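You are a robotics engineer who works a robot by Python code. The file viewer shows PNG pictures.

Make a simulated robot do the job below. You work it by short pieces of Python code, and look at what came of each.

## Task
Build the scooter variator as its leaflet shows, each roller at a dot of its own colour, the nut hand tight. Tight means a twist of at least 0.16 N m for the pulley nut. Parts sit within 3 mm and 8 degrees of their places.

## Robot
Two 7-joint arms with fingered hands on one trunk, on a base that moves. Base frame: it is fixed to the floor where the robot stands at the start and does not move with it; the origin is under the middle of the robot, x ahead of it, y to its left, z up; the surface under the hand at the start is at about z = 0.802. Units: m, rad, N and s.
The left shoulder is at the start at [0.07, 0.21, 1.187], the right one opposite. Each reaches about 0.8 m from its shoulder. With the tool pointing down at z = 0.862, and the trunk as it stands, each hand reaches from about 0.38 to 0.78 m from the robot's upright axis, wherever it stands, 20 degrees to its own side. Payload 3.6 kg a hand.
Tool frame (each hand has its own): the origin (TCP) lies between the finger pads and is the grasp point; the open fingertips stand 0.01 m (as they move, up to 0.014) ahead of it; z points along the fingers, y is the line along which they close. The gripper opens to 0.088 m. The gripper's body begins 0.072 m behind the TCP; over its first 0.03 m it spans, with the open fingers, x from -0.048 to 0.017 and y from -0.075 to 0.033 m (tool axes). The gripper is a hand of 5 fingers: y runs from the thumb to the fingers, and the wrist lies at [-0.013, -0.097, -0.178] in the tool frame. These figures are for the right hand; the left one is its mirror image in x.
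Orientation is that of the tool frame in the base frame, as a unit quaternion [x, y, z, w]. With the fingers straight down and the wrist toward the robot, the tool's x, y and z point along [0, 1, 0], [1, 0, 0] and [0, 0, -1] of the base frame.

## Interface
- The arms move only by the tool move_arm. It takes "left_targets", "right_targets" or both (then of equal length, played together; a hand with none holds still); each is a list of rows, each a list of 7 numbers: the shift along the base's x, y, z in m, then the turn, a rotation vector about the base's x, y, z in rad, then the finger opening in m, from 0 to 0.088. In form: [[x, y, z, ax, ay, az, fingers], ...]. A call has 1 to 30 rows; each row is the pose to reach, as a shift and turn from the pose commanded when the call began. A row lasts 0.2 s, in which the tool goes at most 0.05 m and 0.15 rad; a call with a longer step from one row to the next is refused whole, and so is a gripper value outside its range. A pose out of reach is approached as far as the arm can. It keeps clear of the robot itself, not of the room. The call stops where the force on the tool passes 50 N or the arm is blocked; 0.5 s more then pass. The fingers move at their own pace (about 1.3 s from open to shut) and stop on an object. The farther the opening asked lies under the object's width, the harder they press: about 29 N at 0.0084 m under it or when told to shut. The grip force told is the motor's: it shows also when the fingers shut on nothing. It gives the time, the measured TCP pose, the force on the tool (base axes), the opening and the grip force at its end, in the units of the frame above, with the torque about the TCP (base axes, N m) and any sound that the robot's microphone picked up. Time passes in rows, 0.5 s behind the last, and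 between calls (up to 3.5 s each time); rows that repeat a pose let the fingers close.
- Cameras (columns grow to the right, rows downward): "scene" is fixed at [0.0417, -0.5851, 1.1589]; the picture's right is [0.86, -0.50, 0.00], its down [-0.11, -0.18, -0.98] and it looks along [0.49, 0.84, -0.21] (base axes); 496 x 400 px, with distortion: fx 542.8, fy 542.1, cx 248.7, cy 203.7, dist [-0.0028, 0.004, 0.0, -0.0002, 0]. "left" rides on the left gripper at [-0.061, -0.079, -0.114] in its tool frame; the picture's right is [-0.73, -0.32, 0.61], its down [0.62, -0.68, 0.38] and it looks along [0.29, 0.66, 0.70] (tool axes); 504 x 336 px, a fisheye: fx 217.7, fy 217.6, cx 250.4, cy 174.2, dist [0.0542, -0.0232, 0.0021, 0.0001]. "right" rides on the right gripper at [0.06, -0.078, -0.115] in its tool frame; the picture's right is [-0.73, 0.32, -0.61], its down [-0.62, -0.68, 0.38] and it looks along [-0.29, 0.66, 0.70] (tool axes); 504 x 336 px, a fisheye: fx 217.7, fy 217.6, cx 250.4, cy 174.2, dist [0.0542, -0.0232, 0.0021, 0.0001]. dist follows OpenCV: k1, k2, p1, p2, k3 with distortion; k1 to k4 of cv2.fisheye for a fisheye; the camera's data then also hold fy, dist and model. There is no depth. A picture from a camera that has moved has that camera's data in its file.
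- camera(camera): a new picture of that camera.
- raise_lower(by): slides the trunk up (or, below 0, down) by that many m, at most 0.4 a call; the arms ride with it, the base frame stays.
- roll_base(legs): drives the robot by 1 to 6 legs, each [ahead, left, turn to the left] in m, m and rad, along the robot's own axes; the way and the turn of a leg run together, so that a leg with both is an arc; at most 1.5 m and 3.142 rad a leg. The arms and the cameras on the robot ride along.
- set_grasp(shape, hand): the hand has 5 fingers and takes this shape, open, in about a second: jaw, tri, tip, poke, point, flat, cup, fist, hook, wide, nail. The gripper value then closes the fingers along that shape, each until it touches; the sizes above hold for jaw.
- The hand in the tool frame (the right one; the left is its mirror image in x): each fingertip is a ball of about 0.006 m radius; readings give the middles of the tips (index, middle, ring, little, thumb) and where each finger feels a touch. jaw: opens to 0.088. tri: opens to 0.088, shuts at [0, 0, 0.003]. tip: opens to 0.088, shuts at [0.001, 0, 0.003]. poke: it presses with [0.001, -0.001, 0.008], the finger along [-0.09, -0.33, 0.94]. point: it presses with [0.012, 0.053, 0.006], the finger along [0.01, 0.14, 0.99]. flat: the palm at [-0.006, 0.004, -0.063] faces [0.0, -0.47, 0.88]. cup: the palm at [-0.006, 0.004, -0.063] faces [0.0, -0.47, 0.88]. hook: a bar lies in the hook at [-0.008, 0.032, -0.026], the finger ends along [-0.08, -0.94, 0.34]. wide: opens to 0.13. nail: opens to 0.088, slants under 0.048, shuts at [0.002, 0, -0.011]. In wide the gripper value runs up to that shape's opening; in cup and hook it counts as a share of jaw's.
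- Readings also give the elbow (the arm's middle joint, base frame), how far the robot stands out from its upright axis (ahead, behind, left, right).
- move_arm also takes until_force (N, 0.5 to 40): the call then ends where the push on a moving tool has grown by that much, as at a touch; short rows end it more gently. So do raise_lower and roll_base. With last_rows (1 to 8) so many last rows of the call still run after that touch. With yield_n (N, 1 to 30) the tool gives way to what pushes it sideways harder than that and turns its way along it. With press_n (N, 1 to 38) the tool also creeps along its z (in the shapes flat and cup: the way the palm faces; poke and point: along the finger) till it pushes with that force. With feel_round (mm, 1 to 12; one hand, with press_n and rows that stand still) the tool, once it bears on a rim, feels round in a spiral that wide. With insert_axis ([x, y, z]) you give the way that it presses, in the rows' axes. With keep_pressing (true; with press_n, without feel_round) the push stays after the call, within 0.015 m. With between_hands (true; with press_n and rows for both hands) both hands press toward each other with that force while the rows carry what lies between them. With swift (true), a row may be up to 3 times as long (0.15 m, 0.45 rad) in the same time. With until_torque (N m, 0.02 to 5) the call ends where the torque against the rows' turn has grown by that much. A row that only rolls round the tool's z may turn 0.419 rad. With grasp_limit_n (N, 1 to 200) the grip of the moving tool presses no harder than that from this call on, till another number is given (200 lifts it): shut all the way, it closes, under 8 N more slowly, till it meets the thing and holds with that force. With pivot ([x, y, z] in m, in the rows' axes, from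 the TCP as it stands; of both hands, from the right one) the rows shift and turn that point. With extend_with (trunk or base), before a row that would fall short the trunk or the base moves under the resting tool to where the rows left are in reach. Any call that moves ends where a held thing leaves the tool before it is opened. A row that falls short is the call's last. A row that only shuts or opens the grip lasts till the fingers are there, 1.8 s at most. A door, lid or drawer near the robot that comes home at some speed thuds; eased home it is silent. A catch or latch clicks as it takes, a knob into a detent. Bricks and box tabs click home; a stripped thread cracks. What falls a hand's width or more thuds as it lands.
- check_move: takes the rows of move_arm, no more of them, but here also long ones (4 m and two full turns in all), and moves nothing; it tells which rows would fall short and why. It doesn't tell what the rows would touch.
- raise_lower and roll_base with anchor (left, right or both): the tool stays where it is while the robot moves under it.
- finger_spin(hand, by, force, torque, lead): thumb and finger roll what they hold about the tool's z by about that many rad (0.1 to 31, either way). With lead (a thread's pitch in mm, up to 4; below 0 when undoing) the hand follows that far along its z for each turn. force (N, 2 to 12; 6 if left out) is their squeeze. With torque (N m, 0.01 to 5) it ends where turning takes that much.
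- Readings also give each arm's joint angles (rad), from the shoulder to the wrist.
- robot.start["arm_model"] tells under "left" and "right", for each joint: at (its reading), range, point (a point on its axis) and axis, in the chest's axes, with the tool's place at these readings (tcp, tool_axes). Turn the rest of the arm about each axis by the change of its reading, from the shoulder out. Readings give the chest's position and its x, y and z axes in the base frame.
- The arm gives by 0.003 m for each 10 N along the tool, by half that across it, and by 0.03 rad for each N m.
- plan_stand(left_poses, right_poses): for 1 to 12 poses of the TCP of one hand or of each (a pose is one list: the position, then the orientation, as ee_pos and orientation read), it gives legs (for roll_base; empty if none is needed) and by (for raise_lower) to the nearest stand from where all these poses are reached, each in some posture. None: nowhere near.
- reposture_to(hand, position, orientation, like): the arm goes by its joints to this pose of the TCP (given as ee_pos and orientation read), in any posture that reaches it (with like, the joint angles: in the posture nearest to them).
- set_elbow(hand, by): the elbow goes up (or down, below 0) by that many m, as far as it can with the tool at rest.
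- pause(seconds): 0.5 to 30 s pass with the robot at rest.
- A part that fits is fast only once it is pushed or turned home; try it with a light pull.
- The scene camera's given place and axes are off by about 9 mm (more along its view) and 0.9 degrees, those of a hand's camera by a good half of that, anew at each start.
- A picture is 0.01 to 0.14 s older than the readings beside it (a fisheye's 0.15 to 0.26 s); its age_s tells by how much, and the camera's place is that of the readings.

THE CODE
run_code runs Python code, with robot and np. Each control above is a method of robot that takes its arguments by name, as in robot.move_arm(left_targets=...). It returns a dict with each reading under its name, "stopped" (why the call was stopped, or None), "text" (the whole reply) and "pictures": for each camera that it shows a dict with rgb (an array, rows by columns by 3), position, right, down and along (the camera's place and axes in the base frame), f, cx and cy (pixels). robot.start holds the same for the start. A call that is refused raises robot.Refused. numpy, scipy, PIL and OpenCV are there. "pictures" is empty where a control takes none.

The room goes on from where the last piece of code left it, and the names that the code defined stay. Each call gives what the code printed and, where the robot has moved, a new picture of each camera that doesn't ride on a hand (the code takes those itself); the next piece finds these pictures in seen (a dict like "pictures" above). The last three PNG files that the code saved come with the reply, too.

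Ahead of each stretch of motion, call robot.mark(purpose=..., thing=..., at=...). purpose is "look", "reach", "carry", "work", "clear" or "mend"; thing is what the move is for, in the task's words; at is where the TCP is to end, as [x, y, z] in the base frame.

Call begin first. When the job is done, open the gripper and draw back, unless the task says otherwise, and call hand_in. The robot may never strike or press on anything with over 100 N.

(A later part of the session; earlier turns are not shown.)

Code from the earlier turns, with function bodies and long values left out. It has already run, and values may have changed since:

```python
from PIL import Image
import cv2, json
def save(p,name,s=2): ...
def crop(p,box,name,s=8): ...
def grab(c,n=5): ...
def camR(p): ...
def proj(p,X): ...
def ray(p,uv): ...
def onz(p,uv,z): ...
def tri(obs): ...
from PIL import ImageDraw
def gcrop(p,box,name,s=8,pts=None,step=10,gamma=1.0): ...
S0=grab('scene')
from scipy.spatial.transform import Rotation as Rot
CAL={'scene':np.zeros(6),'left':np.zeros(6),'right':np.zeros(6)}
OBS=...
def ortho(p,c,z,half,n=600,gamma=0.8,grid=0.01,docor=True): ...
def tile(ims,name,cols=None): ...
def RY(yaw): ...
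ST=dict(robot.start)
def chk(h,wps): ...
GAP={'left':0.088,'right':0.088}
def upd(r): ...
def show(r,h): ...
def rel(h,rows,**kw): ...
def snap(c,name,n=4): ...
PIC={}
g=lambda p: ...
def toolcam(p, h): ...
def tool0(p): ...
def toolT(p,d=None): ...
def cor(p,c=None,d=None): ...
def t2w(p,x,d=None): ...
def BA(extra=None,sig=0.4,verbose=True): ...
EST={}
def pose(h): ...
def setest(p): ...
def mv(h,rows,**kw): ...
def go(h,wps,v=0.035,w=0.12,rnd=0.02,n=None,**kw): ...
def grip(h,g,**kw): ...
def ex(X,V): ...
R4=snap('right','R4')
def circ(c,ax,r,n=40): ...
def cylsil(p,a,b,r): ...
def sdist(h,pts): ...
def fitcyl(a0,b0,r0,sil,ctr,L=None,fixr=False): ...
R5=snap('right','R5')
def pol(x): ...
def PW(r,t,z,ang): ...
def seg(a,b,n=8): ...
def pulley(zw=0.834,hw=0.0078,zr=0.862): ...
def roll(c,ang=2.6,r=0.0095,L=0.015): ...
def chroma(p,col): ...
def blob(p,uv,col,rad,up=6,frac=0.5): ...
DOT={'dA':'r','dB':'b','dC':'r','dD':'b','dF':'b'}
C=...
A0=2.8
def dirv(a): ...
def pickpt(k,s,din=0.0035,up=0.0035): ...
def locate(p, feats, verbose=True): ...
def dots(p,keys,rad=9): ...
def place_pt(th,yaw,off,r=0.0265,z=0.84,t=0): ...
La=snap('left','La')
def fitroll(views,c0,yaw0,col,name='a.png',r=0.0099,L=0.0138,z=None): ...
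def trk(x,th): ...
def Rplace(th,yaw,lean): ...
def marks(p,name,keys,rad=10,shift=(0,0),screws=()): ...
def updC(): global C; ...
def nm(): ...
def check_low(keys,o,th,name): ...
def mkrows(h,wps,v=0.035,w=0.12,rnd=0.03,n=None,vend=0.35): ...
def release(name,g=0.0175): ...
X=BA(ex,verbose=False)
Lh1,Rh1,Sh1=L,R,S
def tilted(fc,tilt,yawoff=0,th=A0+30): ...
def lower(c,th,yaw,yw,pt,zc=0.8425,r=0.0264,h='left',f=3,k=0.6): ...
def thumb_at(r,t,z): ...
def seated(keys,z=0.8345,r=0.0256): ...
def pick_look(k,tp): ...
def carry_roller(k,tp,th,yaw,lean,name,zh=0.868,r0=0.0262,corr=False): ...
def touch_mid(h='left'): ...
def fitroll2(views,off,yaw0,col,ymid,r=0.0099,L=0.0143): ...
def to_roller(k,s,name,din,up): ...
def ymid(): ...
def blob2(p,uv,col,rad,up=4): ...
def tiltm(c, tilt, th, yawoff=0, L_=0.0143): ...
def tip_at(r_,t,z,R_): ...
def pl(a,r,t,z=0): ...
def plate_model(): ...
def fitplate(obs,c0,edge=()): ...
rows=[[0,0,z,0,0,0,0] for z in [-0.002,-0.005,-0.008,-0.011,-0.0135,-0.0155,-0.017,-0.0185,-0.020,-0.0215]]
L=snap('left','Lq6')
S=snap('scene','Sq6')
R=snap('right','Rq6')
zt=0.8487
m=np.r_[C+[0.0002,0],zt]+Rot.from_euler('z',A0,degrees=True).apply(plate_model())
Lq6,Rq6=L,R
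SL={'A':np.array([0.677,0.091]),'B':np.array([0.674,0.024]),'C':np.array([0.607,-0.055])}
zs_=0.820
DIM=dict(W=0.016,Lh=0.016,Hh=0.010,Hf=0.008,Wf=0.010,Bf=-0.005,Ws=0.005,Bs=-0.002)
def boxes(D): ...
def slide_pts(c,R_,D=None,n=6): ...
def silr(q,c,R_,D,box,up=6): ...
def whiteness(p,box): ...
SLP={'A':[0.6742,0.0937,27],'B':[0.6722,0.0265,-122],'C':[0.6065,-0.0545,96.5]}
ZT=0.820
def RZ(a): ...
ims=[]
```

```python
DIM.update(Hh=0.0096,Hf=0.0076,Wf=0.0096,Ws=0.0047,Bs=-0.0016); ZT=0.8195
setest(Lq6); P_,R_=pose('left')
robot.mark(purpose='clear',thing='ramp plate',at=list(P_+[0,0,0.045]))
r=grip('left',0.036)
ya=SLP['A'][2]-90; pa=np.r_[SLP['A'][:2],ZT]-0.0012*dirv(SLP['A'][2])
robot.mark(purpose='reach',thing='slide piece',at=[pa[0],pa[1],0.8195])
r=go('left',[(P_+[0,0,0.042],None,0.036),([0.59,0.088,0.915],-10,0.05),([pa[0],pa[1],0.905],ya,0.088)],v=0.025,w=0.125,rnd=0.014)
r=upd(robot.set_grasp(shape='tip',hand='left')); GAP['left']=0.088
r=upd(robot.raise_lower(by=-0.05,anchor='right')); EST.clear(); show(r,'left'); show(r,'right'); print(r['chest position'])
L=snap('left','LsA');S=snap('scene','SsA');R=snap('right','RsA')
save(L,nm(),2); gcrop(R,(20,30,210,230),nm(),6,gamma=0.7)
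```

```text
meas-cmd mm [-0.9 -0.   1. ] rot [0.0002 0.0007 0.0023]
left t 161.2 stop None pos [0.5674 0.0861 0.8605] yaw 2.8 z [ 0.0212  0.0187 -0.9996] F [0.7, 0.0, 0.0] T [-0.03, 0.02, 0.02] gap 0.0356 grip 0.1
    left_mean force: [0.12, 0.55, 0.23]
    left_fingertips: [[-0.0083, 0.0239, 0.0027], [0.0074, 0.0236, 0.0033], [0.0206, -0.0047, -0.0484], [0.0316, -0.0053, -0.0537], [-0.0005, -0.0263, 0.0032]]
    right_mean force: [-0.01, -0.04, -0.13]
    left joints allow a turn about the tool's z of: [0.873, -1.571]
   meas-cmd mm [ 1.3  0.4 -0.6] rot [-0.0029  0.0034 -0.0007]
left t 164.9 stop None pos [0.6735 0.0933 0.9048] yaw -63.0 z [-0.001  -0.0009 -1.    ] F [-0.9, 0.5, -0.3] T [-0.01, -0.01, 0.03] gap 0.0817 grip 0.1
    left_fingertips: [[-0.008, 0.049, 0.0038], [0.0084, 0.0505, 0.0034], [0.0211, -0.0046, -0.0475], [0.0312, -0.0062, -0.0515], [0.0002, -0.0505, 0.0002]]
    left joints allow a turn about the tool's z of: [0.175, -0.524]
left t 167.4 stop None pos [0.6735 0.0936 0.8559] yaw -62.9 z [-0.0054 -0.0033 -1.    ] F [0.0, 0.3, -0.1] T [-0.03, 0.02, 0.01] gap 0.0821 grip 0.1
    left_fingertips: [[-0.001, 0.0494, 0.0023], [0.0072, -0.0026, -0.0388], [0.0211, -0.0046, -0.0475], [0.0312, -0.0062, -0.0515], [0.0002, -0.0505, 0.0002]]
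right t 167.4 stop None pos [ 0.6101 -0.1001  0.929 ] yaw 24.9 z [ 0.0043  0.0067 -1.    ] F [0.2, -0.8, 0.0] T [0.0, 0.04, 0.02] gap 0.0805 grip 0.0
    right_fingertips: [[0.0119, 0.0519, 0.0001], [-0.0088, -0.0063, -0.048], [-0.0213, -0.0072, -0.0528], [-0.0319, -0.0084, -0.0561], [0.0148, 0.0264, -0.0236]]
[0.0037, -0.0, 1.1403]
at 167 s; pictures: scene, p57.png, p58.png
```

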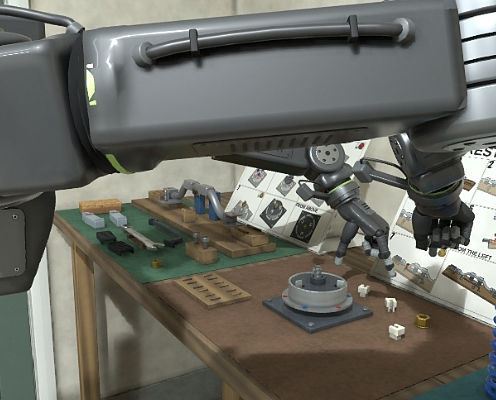

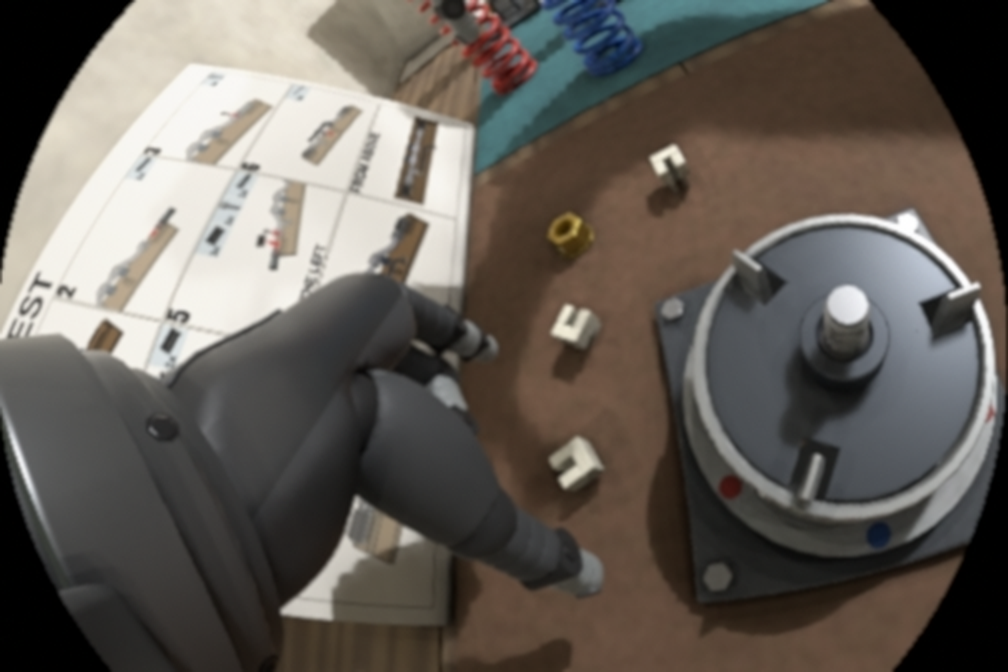

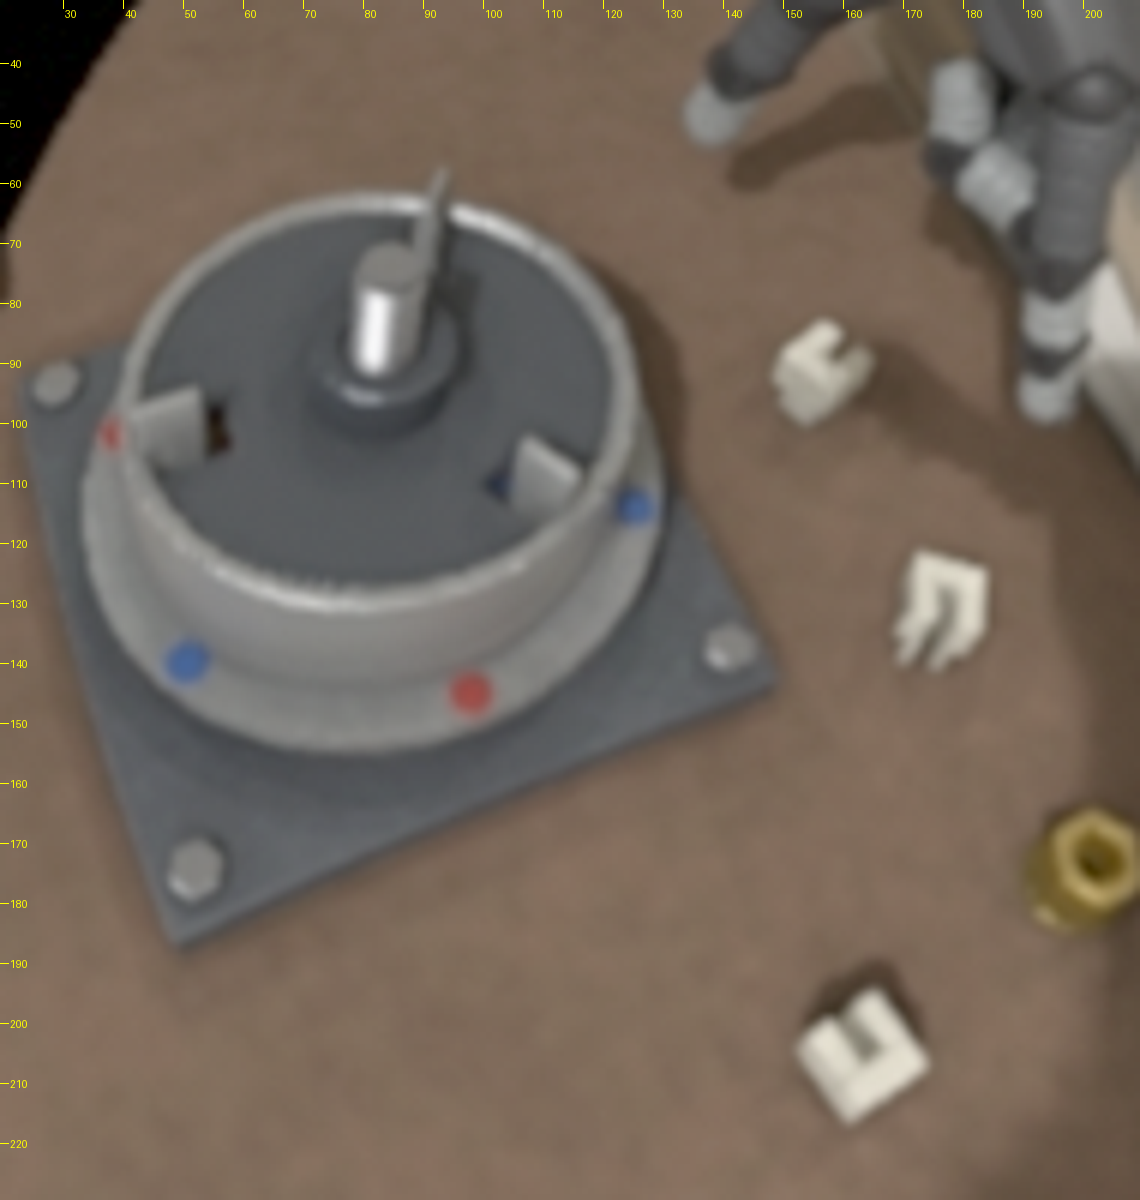

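```python
LsA,RsA=L,R
DOT['dE']='r'; X['dE']=PW(0.0525,0,X['dA'][2],A0+30); OBS['dE']={}
marks(L,'LsA',['dF','dE'],10,screws=[('s4',(358.4,288.2)),('s2',(336.3,153.8))])
marks(PIC['Lq'],'Lq',['dE','dF','dA'],7,screws=[('s3',(484.4,205.2)),('s4',(365.6,145.6))])
marks(R,'RsA',['dB','dC','dD'],7,screws=[('s1',(52,174)),('s2',(141.3,137.4)),('s3',(28.8,93.3))])
OBS['shaft']['RsA']=(84.3,73.7); OBS['shaft']['LsA']=(423.6,151.8); OBS['shaft']['Lq']=(448.6,57.7); OBS['nut']['RsA']=(202,172.6)
def ex(X,V):
    r=[]
    for g in (['dA','dB','dC','dD','dE','dF'],['s1','s2','s3','s4'],['r1','r2','r3','b1','b2','b3']):
        z=np.array([X[k][2] for k in g]); r+=list((z-z.mean())/0.0002)
    return r
X=BA(ex,verbose=False); updC(); print(CAL,L['d'],R['d'])
for k in ['dA','dB','dC','dD','dE','dF','shaft','ribi','ribo']: print(k,pol(X[k]))
print({k:np.round(proj(cor(L),X[k])[0]-OBS[k]['LsA'],1) for k in OBS if 'LsA' in OBS[k]}, X['nut'])
def notch_view(p,a,z,half=0.016,n=480,r0=0.036,gamma=0.6):
    t=(np.arange(n)+.5)/n*2*half-half; RR,TT=np.meshgrid(r0-t,-t,indexing='ij')
    Pw=np.c_[C[0]+RR.ravel()*np.cos(np.radians(a))-TT.ravel()*np.sin(np.radians(a)),C[1]+RR.ravel()*np.sin(np.radians(a))+TT.ravel()*np.cos(np.radians(a)),np.full(n*n,z)]
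    uv=proj(cor(p),Pw).astype(np.float32); im=cv2.remap(p['rgb'],uv[:,0].reshape(n,n),uv[:,1].reshape(n,n),cv2.INTER_CUBIC)
    im=Image.fromarray((255*(im/255.)**gamma).astype(np.uint8)); d=ImageDraw.Draw(im)
    for k in range(-14,15,2):
        x=(half-k/1000)/(2*half)*n; d.line([x,0,x,8],fill=(255,255,0)); d.text((x-5,10),str(k),fill=(255,255,0))
    for k in range(22,52,2):
        y=(half+r0-k/1000)/(2*half)*n; d.line([0,y,8,y],fill=(255,255,0)); d.text((10,y-5),str(k),fill=(255,255,0))
    for y in range(0,n,8): d.point((n/2,y),fill=(0,255,0))
    return im
tile([notch_view(L,A0+a,z) for z in (0.8487,0.860) for a in (60,180,300)],nm(),3)
```

```text
C [0.5659 0.0847]
{'scene': array([ 0.0083, -0.0079,  0.0054, -0.0039, -0.0076, -0.0132]), 'left': array([-0.0069, -0.0046, -0.0034,  0.0043, -0.0045,  0.0126]), 'right': array([-0.0003, -0.0037,  0.0025, -0.0097, -0.0065, -0.0116])} [ 0.0003 -0.0002  0.0006 -0.0003  0.0003  0.0002] [ 0.0003 -0.0004 -0.     -0.0003 -0.0003 -0.0003]
dA r 52.5 a 152.7 z 0.8261
dB r 52.4 a -147.4 z 0.8260
dC r 52.4 a -87.3 z 0.8261
dD r 52.7 a -27.5 z 0.8260
dE r 52.6 a 32.7 z 0.8260
dF r 52.6 a 92.7 z 0.8260
shaft r 0.1 a -25.8 z 0.8773
ribi r 33.1 a -176.5 z 0.8601
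ribo r 45.0 a -176.8 z 0.8601
{'s2': array([-0.1, -0.2]), 's4': array([-0.1,  0. ]), 'shaft': array([-0.1,  0. ]), 'dF': array([ 0.2, -0. ]), 'dE': array([0., 0.])} [ 0.6754 -0.0404  0.8159]
at 167 s; pictures: p59.png
```

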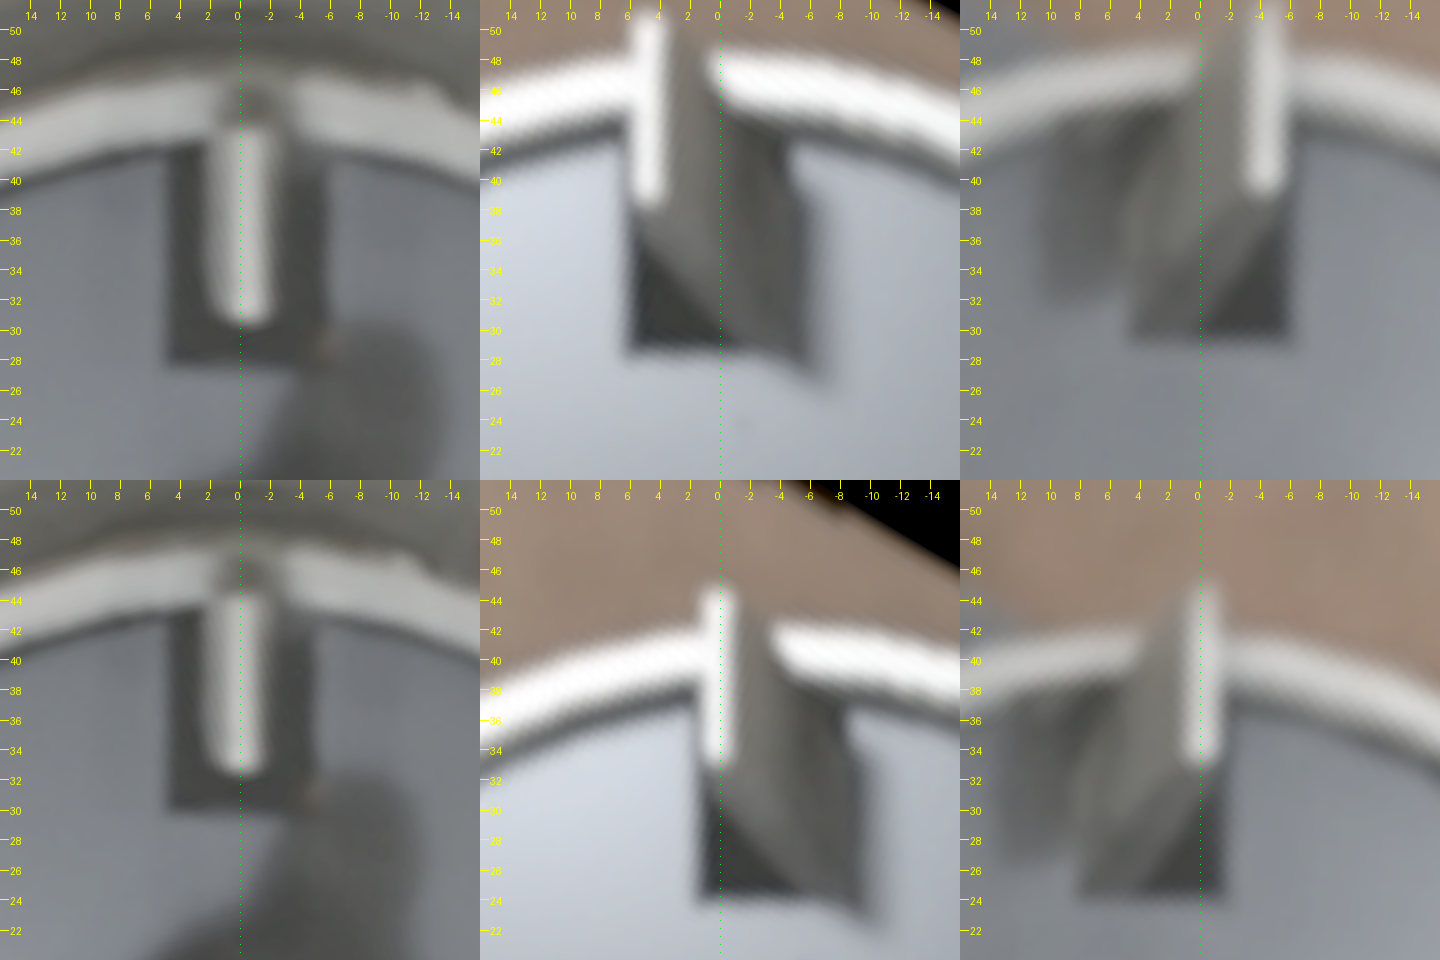

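```python
import inspect
print(pa,ya,SLP,DIM,ZT)
print(pose('left'),pose('right'))
print(list(PIC.keys())[-10:])
```

```text
[0.6731 0.0932 0.8195] -63 {'A': [0.6742, 0.0937, 27], 'B': [0.6722, 0.0265, -122], 'C': [0.6065, -0.0545, 96.5]} {'W': 0.016, 'Lh': 0.016, 'Hh': 0.0096, 'Hf': 0.0076, 'Wf': 0.0096, 'Bf': -0.005, 'Ws': 0.0047, 'Bs': -0.0016} 0.8195
(array([0.6735, 0.0936, 0.8559]), Rotation.from_matrix(array([[ 0.8904,  0.4551, -0.0054],
                            [ 0.4551, -0.8904, -0.0033],
                            [-0.0063,  0.0005, -1.    ]]))) (array([ 0.6101, -0.1001,  0.929 ]), Rotation.from_matrix(array([[-0.4212,  0.907 ,  0.0043],
                            [ 0.907 ,  0.4211,  0.0067],
                            [ 0.0043,  0.0067, -1.    ]])))
['Rq4', 'Lq5', 'Sq5', 'Rq5', 'Lq6', 'Sq6', 'Rq6', 'LsA', 'SsA', 'RsA']
at 167 s; pictures: none, as the robot has not moved
```

```python
L=snap('left','L_a0'); R=snap('right','R_a0'); S=snap('scene','S_a0')
ims=[Image.fromarray(p['rgb']).resize((1000,int(1000*p['rgb'].shape[0]/p['rgb'].shape[1])),Image.BICUBIC) for p in (L,R,S)]
tile(ims,nm(),2)
print(ST['text'])
```

```text
time: 167.4
left_ee_pos: [0.6735, 0.0936, 0.8559]
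left_orientation: [0.972, 0.234, -0.003, 0.001]
left_force: [0.0, 0.3, -0.1]
left_ft_torque: [-0.03, 0.02, 0.01]
left_finger_gap: 0.0821
left_finger_force: 0.1
left_shape: tip
left_fingertips: [[-0.001, 0.0494, 0.0023], [0.0072, -0.0026, -0.0388], [0.0211, -0.0046, -0.0475], [0.0312, -0.0062, -0.0515], [0.0002, -0.0505, 0.0002]]
left_joint angles: [1.417, 0.328, -1.649, 0.759, 2.058, -0.901, -0.878]
left_elbow: [0.3672, 0.2869, 1.0916]
right_ee_pos: [0.6101, -0.1001, 0.929]
right_orientation: [0.538, 0.843, 0.004, 0.0]
right_force: [0.2, -0.8, 0.0]
right_ft_torque: [0.0, 0.04, 0.02]
right_finger_gap: 0.0805
right_finger_force: 0.0
right_shape: point
right_fingertips: [[0.0119, 0.0519, 0.0001], [-0.0088, -0.0063, -0.048], [-0.0213, -0.0072, -0.0528], [-0.0319, -0.0084, -0.0561], [0.0148, 0.0264, -0.0236]]
right_joint angles: [1.742, 0.62, -1.916, 1.606, 1.269, -0.778, 0.74]
right_elbow: [0.3319, -0.3661, 1.1747]
trunk travel left (down, up): [-0.675, 0.265]
robot x, y, heading: [-0.0006, -0.004, -0.004]
stands out: [0.729, 0.267, 0.346, 0.441]
chest position: [0.0037, -0.0, 1.1403]
chest axes: [[1.0, 0.0, -0.0039], [0.0, 1.0, 0.0002], [0.0039, -0.0002, 1.0]]
at 167 s; pictures: p60.png
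```

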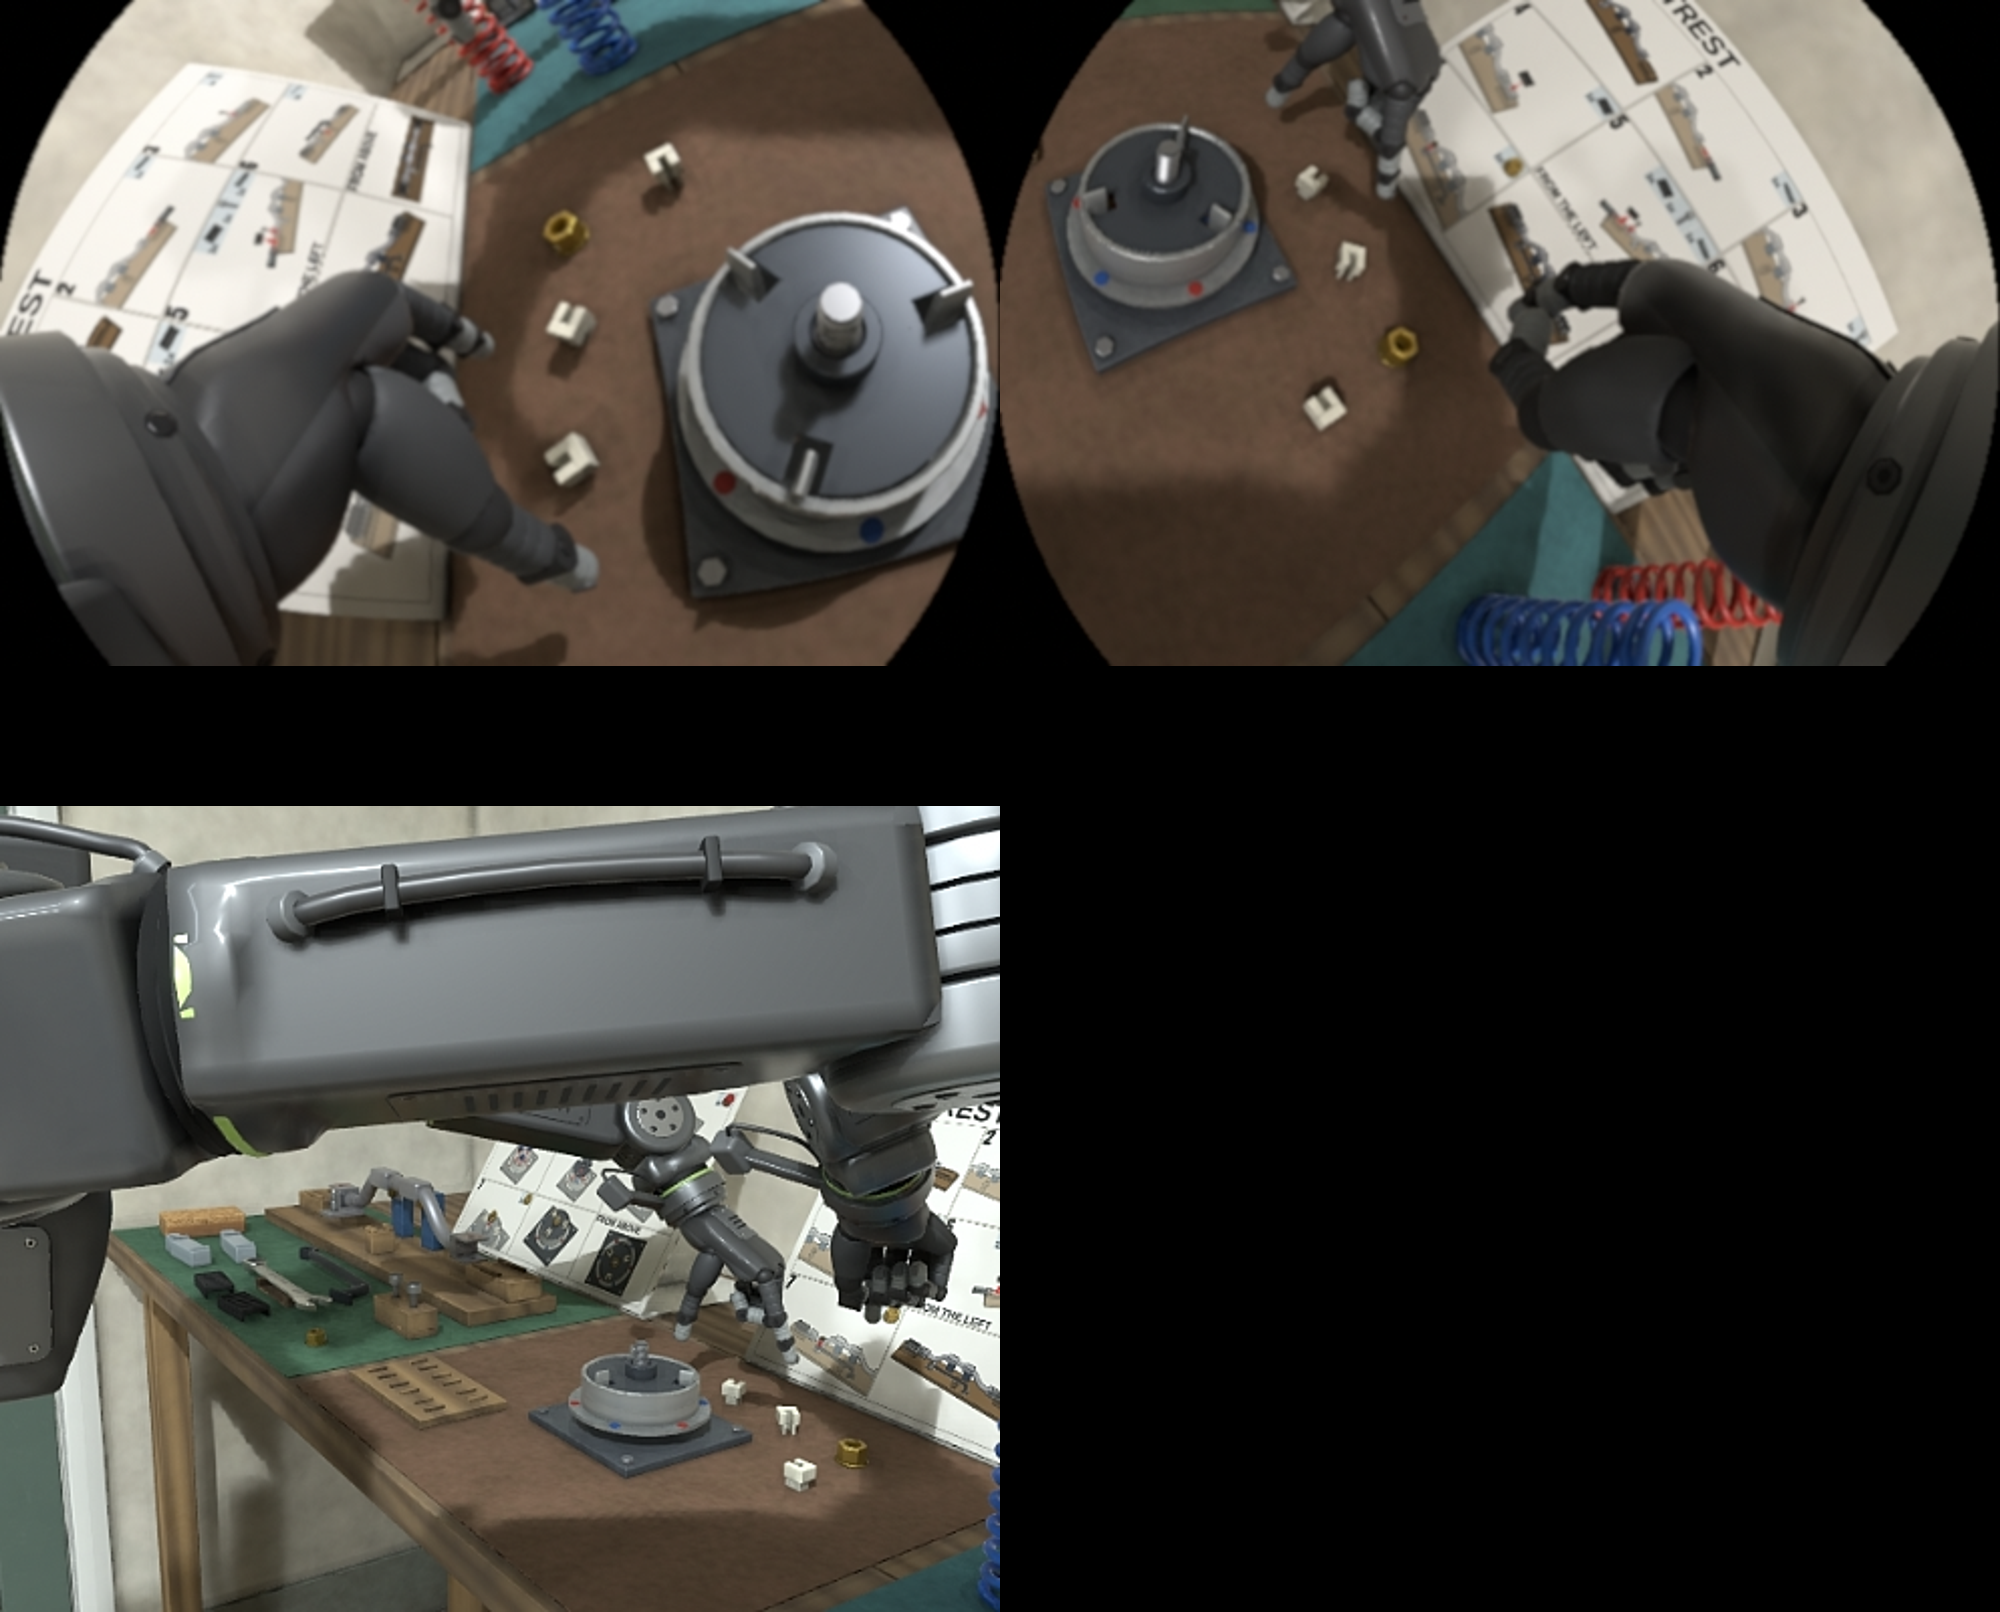

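```python
LsA=PIC['LsA']; RsA=PIC['RsA']
print(toolT(LsA)[0],toolT(RsA)[0])
ims=[]
for p in (LsA,RsA):
    for k in 'ABC':
        x,y,a=SLP[k]; c=np.array([x,y,ZT]); P=slide_pts(c,RZ(a)); uv=proj(cor(p),P); u,v=uv.mean(0).astype(int)
        ims.append(gcrop(p,(u-22,v-22,u+22,v+22),None,13,uv))
tile(ims,nm(),3)
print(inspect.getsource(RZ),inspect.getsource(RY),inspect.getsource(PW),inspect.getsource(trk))
print(ymid.__doc__, CAL)
```

```text
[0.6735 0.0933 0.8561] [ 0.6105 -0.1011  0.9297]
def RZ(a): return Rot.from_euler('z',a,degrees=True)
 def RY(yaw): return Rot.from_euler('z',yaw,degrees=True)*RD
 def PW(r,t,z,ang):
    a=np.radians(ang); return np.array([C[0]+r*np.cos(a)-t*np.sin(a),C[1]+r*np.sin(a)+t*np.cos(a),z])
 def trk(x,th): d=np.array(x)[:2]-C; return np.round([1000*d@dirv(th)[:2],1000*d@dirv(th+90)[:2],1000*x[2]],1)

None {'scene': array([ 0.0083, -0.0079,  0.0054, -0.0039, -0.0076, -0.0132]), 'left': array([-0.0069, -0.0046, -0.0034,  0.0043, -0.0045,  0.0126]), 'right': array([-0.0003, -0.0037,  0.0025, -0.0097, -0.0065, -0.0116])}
at 167 s; pictures: p61.png
```

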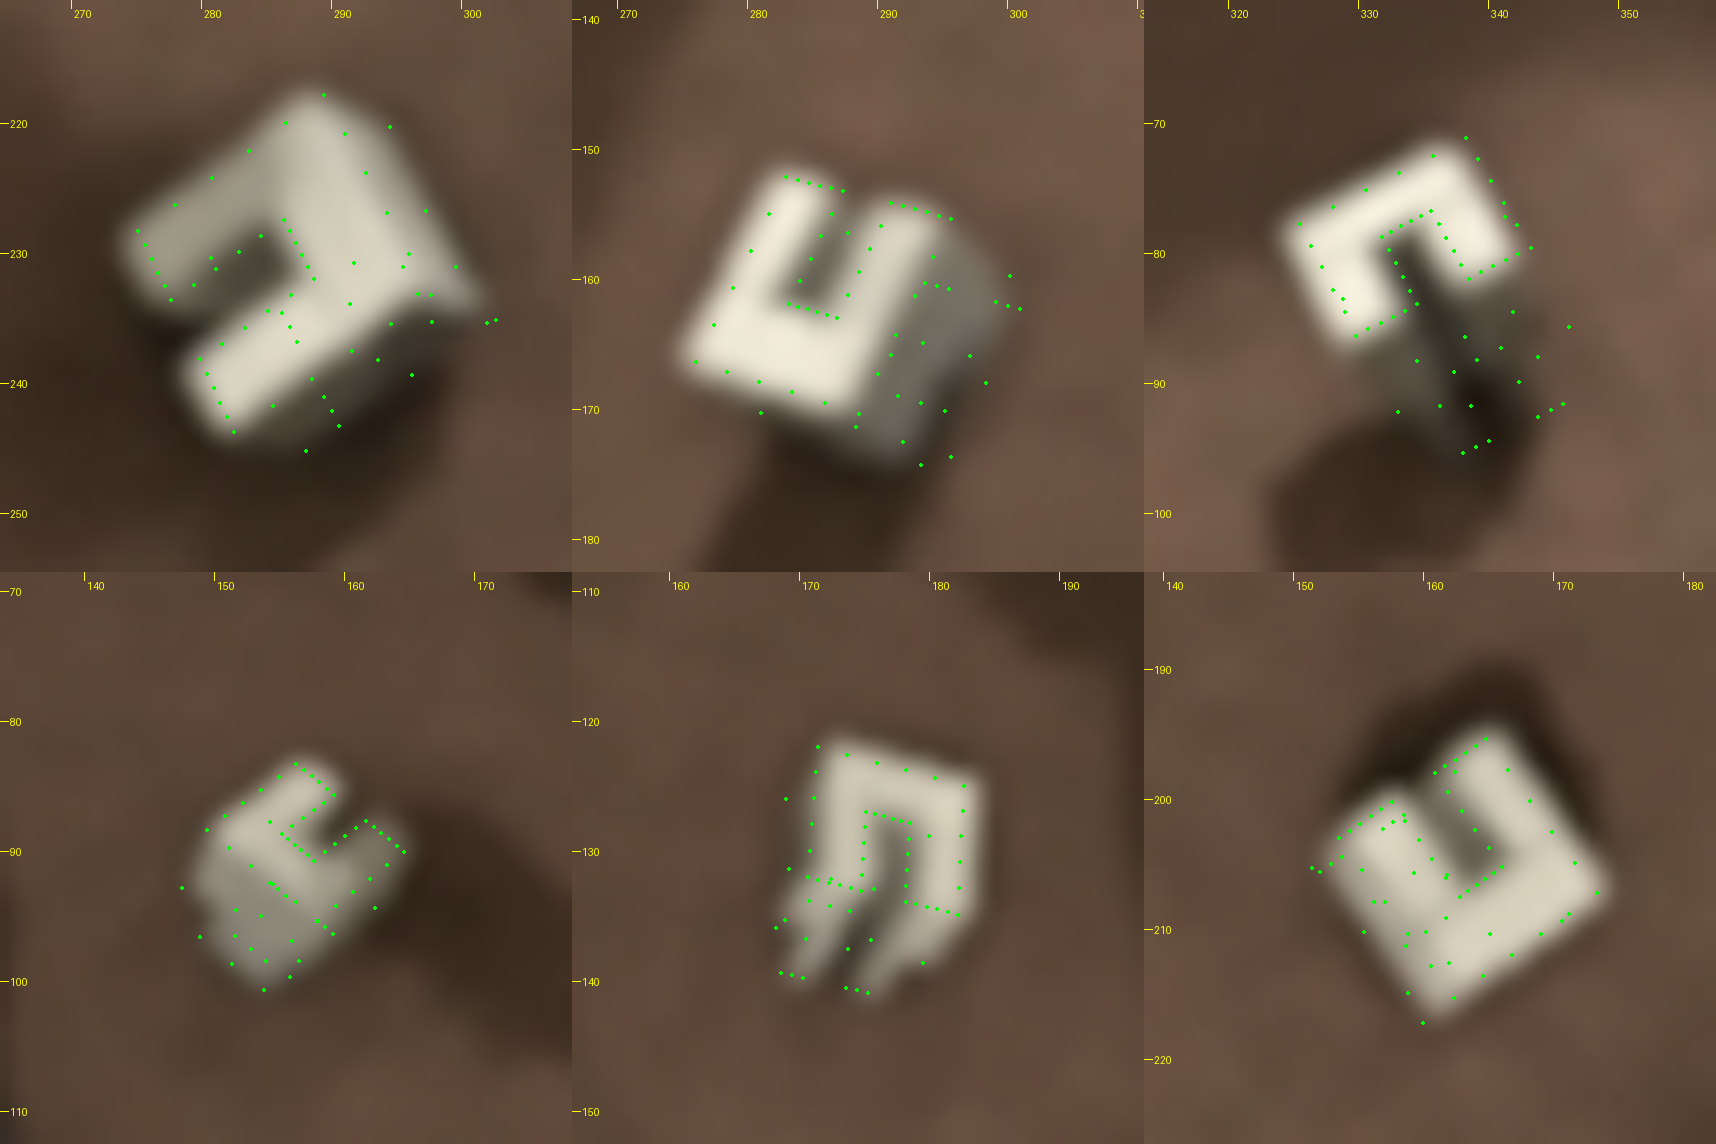

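```python
setest(LsA); setest(RsA)
ZT=0.8203
pa=np.array([0.6731,0.0932,0.8203])
robot.mark(purpose='reach',thing='slide piece',at=list(pa))
r=go('left',[(pa+[0,0,0.015],-63,0.05),(pa,-63,0.030)],v=0.008)
L=snap('left','L_a1'); R=snap('right','R_a1')
locate(L,dots(L,['dE','dF']))
x,y,a=SLP['A']; P=slide_pts(np.array([x,y,ZT]),RZ(a))
ims=[]
for p,hw,s in ((L,55,8),(R,40,11)):
    uv=proj(cor(p),P); u,v=uv.mean(0).astype(int); ims.append(gcrop(p,(u-hw,v-hw,u+hw,v+hw),None,s,uv,gamma=0.8))
tile(ims,nm())
```

```text
meas-cmd mm [-0.6  0.5  0. ] rot [0.0039 0.0009 0.0013]
left t 169.6 stop None pos [0.6729 0.0934 0.8203] yaw -63.0 z [-0.0003  0.0012 -1.    ] F [0.5, 0.6, 0.1] T [0.02, -0.01, -0.01] gap 0.0295 grip 0.1
    left_fingertips: [[-0.0009, 0.0191, 0.0027], [0.0063, -0.0021, -0.0399], [0.0201, -0.0062, -0.0463], [0.0296, -0.007, -0.0524], [-0.0008, -0.0206, 0.002]]
    left joints allow a turn about the tool's z of: [0.0, -0.349]
locate d [ 0.0008 -0.0007 -0.001  -0.0001 -0.0004  0.0009] res [ 0.1  0.2 -0.2 -0.3] tcp [0.6734 0.0933 0.8187]
at 170 s; pictures: scene, p62.png
```

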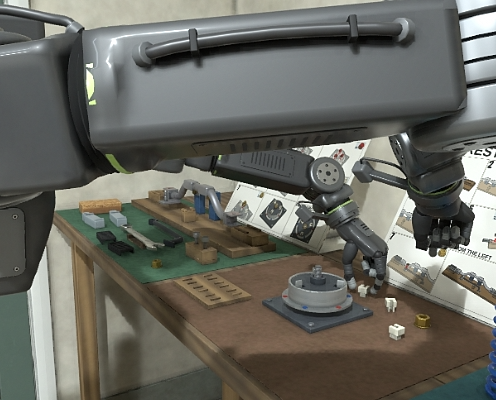

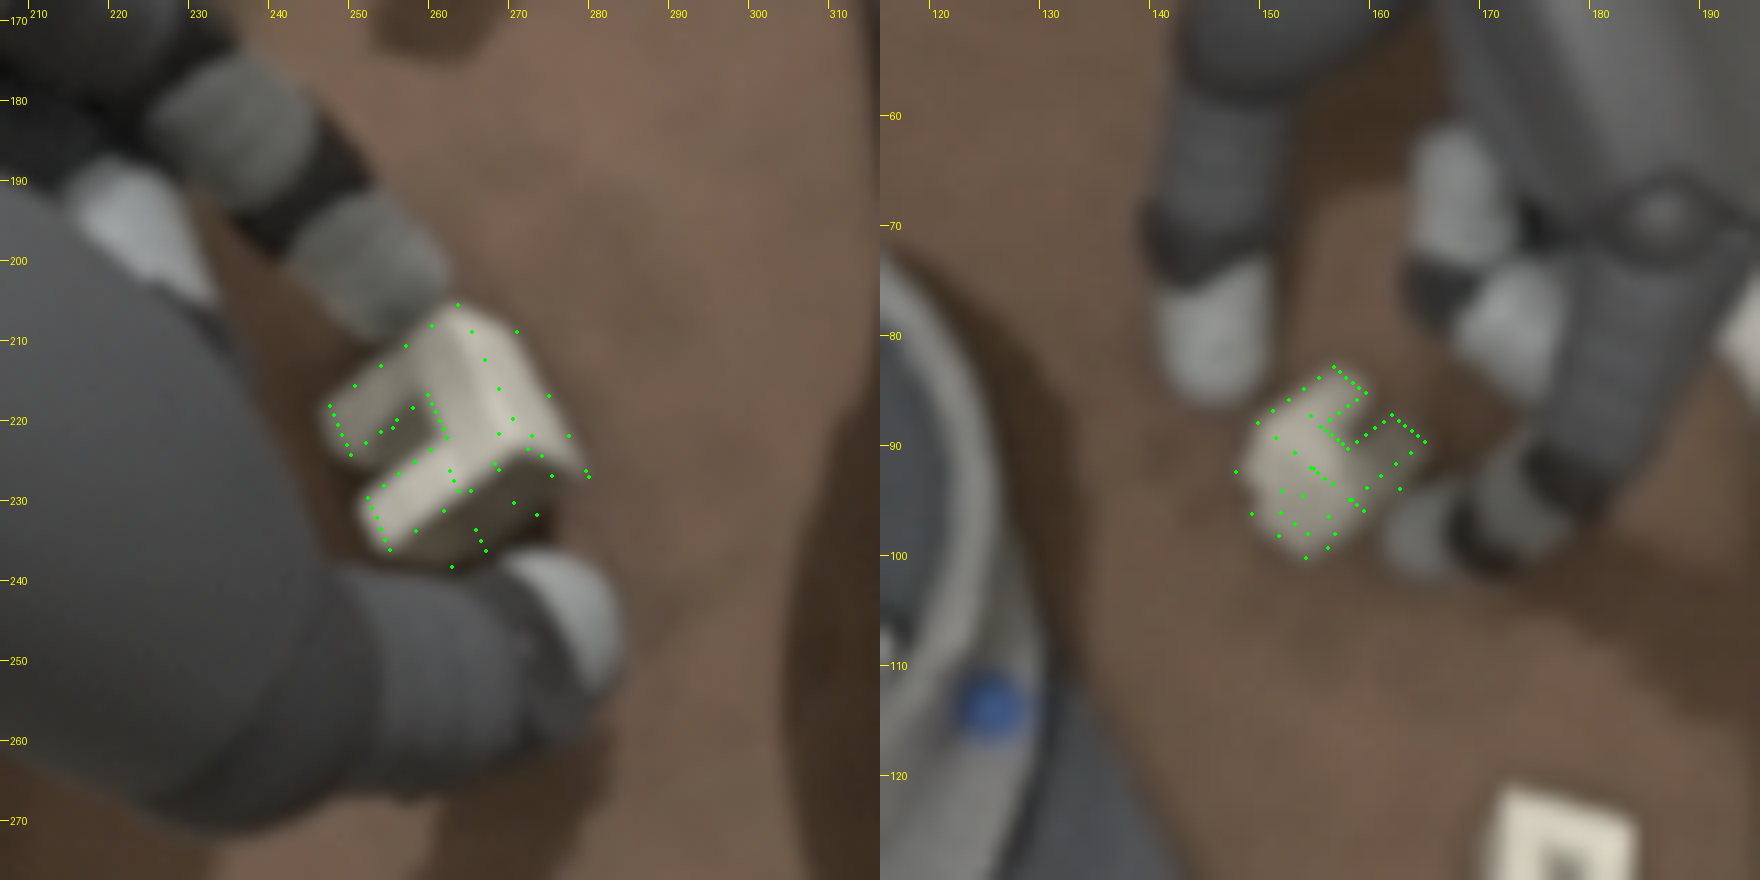

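```python
r=mv('left',[[0,0,0,0,0,0,0.0],[0,0,0,0,0,0,0.0]],grasp_limit_n=9)
L=snap('left','L_a2'); R=snap('right','R_a2')
locate(L,dots(L,['dE','dF']))
ims=[]
for p,hw,s in ((L,40,11),(R,40,11)):
    uv=proj(cor(p),P); u,v=uv.mean(0).astype(int); ims.append(gcrop(p,(u-hw,v-hw,u+hw,v+hw),None,s,uv,gamma=0.8))
tile(ims,nm())
```

```text
meas-cmd mm [-0.5  0.3 -0.2] rot [0.0027 0.0007 0.0009]
left t 171.7 stop None pos [0.6728 0.0934 0.8202] yaw -63.0 z [-0.0005  0.002  -1.    ] F [0.4, -0.1, -0.3] T [0.04, 0.0, 0.01] gap 0.0125 grip 8.5
    left_mean force: [0.12, 0.22, -0.15]
    left_fingertips: [[0.0002, 0.0116, 0.0036], [0.0071, -0.0029, -0.0468], [0.0208, -0.0062, -0.052], [0.0307, -0.0056, -0.0566], [0.0004, -0.0109, 0.0014]]
    left_touch: [[0.0003, 0.0089, 0.0033], -, -, -, [0.0005, -0.007, 0.0019]]
    right_mean force: [-0.04, 0.06, -0.19]
    left joints allow a turn about the tool's z of: [0.0, -0.349]
locate d [ 0.0008 -0.0006 -0.0009 -0.0001 -0.0004  0.0008] res [ 0.1  0.2 -0.2 -0.3] tcp [0.6733 0.0933 0.8186]
at 172 s; pictures: scene, p63.png
```

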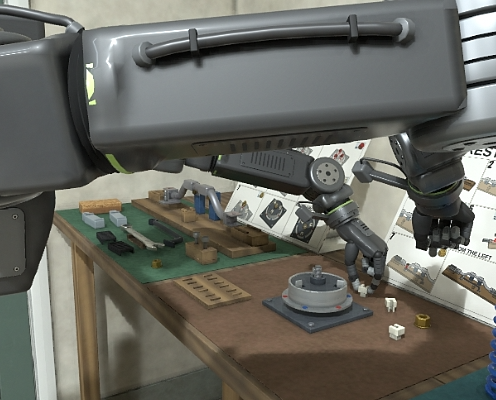

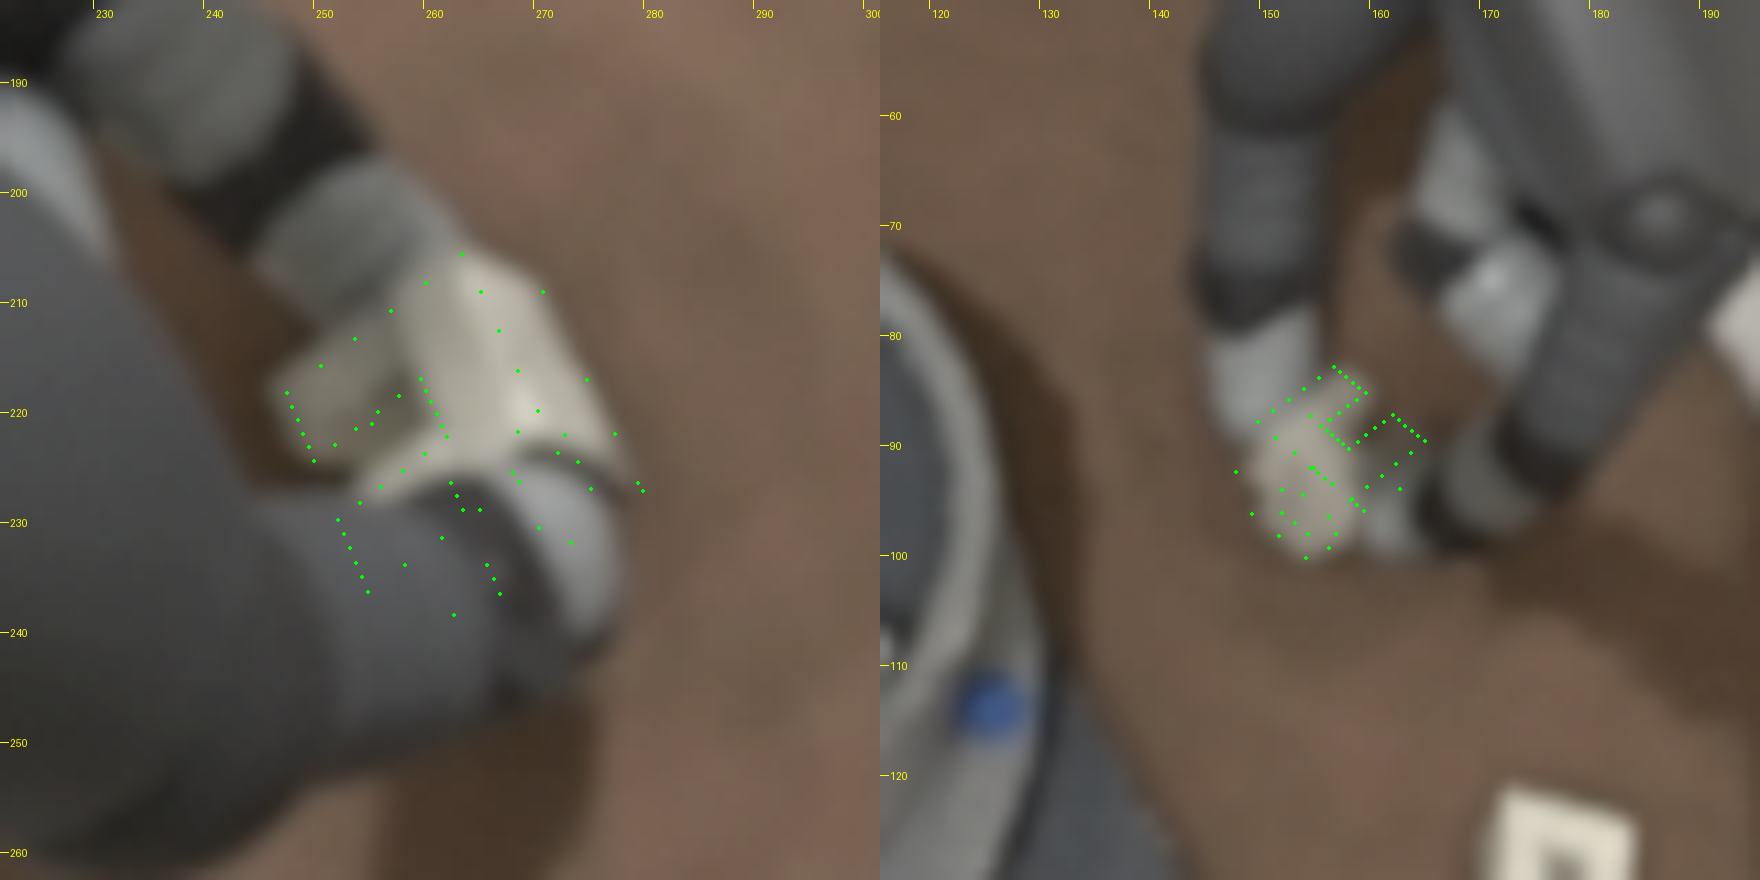

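```python
INH={}  # slide centre (top) in the tool frame
INH['left']=np.array([0.0012,0.0007,-0.001])
def tcp_for(h,c,yaw): return np.array(c)-RY(yaw).apply(INH[h])
tA=tcp_for('left',PW(0.033,0,0.8825,62.8),-27.2); print(tA)
p0=pose('left')[0]
robot.mark(purpose='carry',thing='slide piece',at=list(tcp_for('left',PW(0.0334,0,0.8583,62.8),-27.2)))
r=go('left',[(p0+[0,0,0.025],-63,0),(np.r_[0.645,0.100,0.888],-52,0),(tA+[0.012,0,0.006],-30,0),(tA,-27.2,0)],v=0.02)
L=snap('left','L_a3'); R=snap('right','R_a3')
tile([Image.fromarray(p['rgb']).resize((1000,667),Image.BICUBIC) for p in (L,R)],nm())
```

```text
[0.5798 0.1133 0.8815]
   meas-cmd mm [-1.2  1.1  0.3] rot [ 0.0004 -0.0045 -0.0049]
left t 174.6 stop None pos [0.5794 0.1136 0.8816] yaw -27.3 z [ 0.0013  0.0001 -1.    ] F [0.1, -0.6, 0.5] T [0.01, -0.01, -0.01] gap 0.0125 grip 8.8
    left_fingertips: [[0.0002, 0.0116, 0.0036], [0.007, -0.0025, -0.0486], [0.0216, -0.0046, -0.0534], [0.031, -0.0056, -0.0601], [0.0004, -0.0109, 0.0014]]
    left_touch: [[0.0002, 0.008, 0.0033], -, -, -, [-0.0001, -0.0068, 0.0025]]
    left joints allow a turn about the tool's z of: [0.175, -1.92]
at 175 s; pictures: scene, p64.png
```

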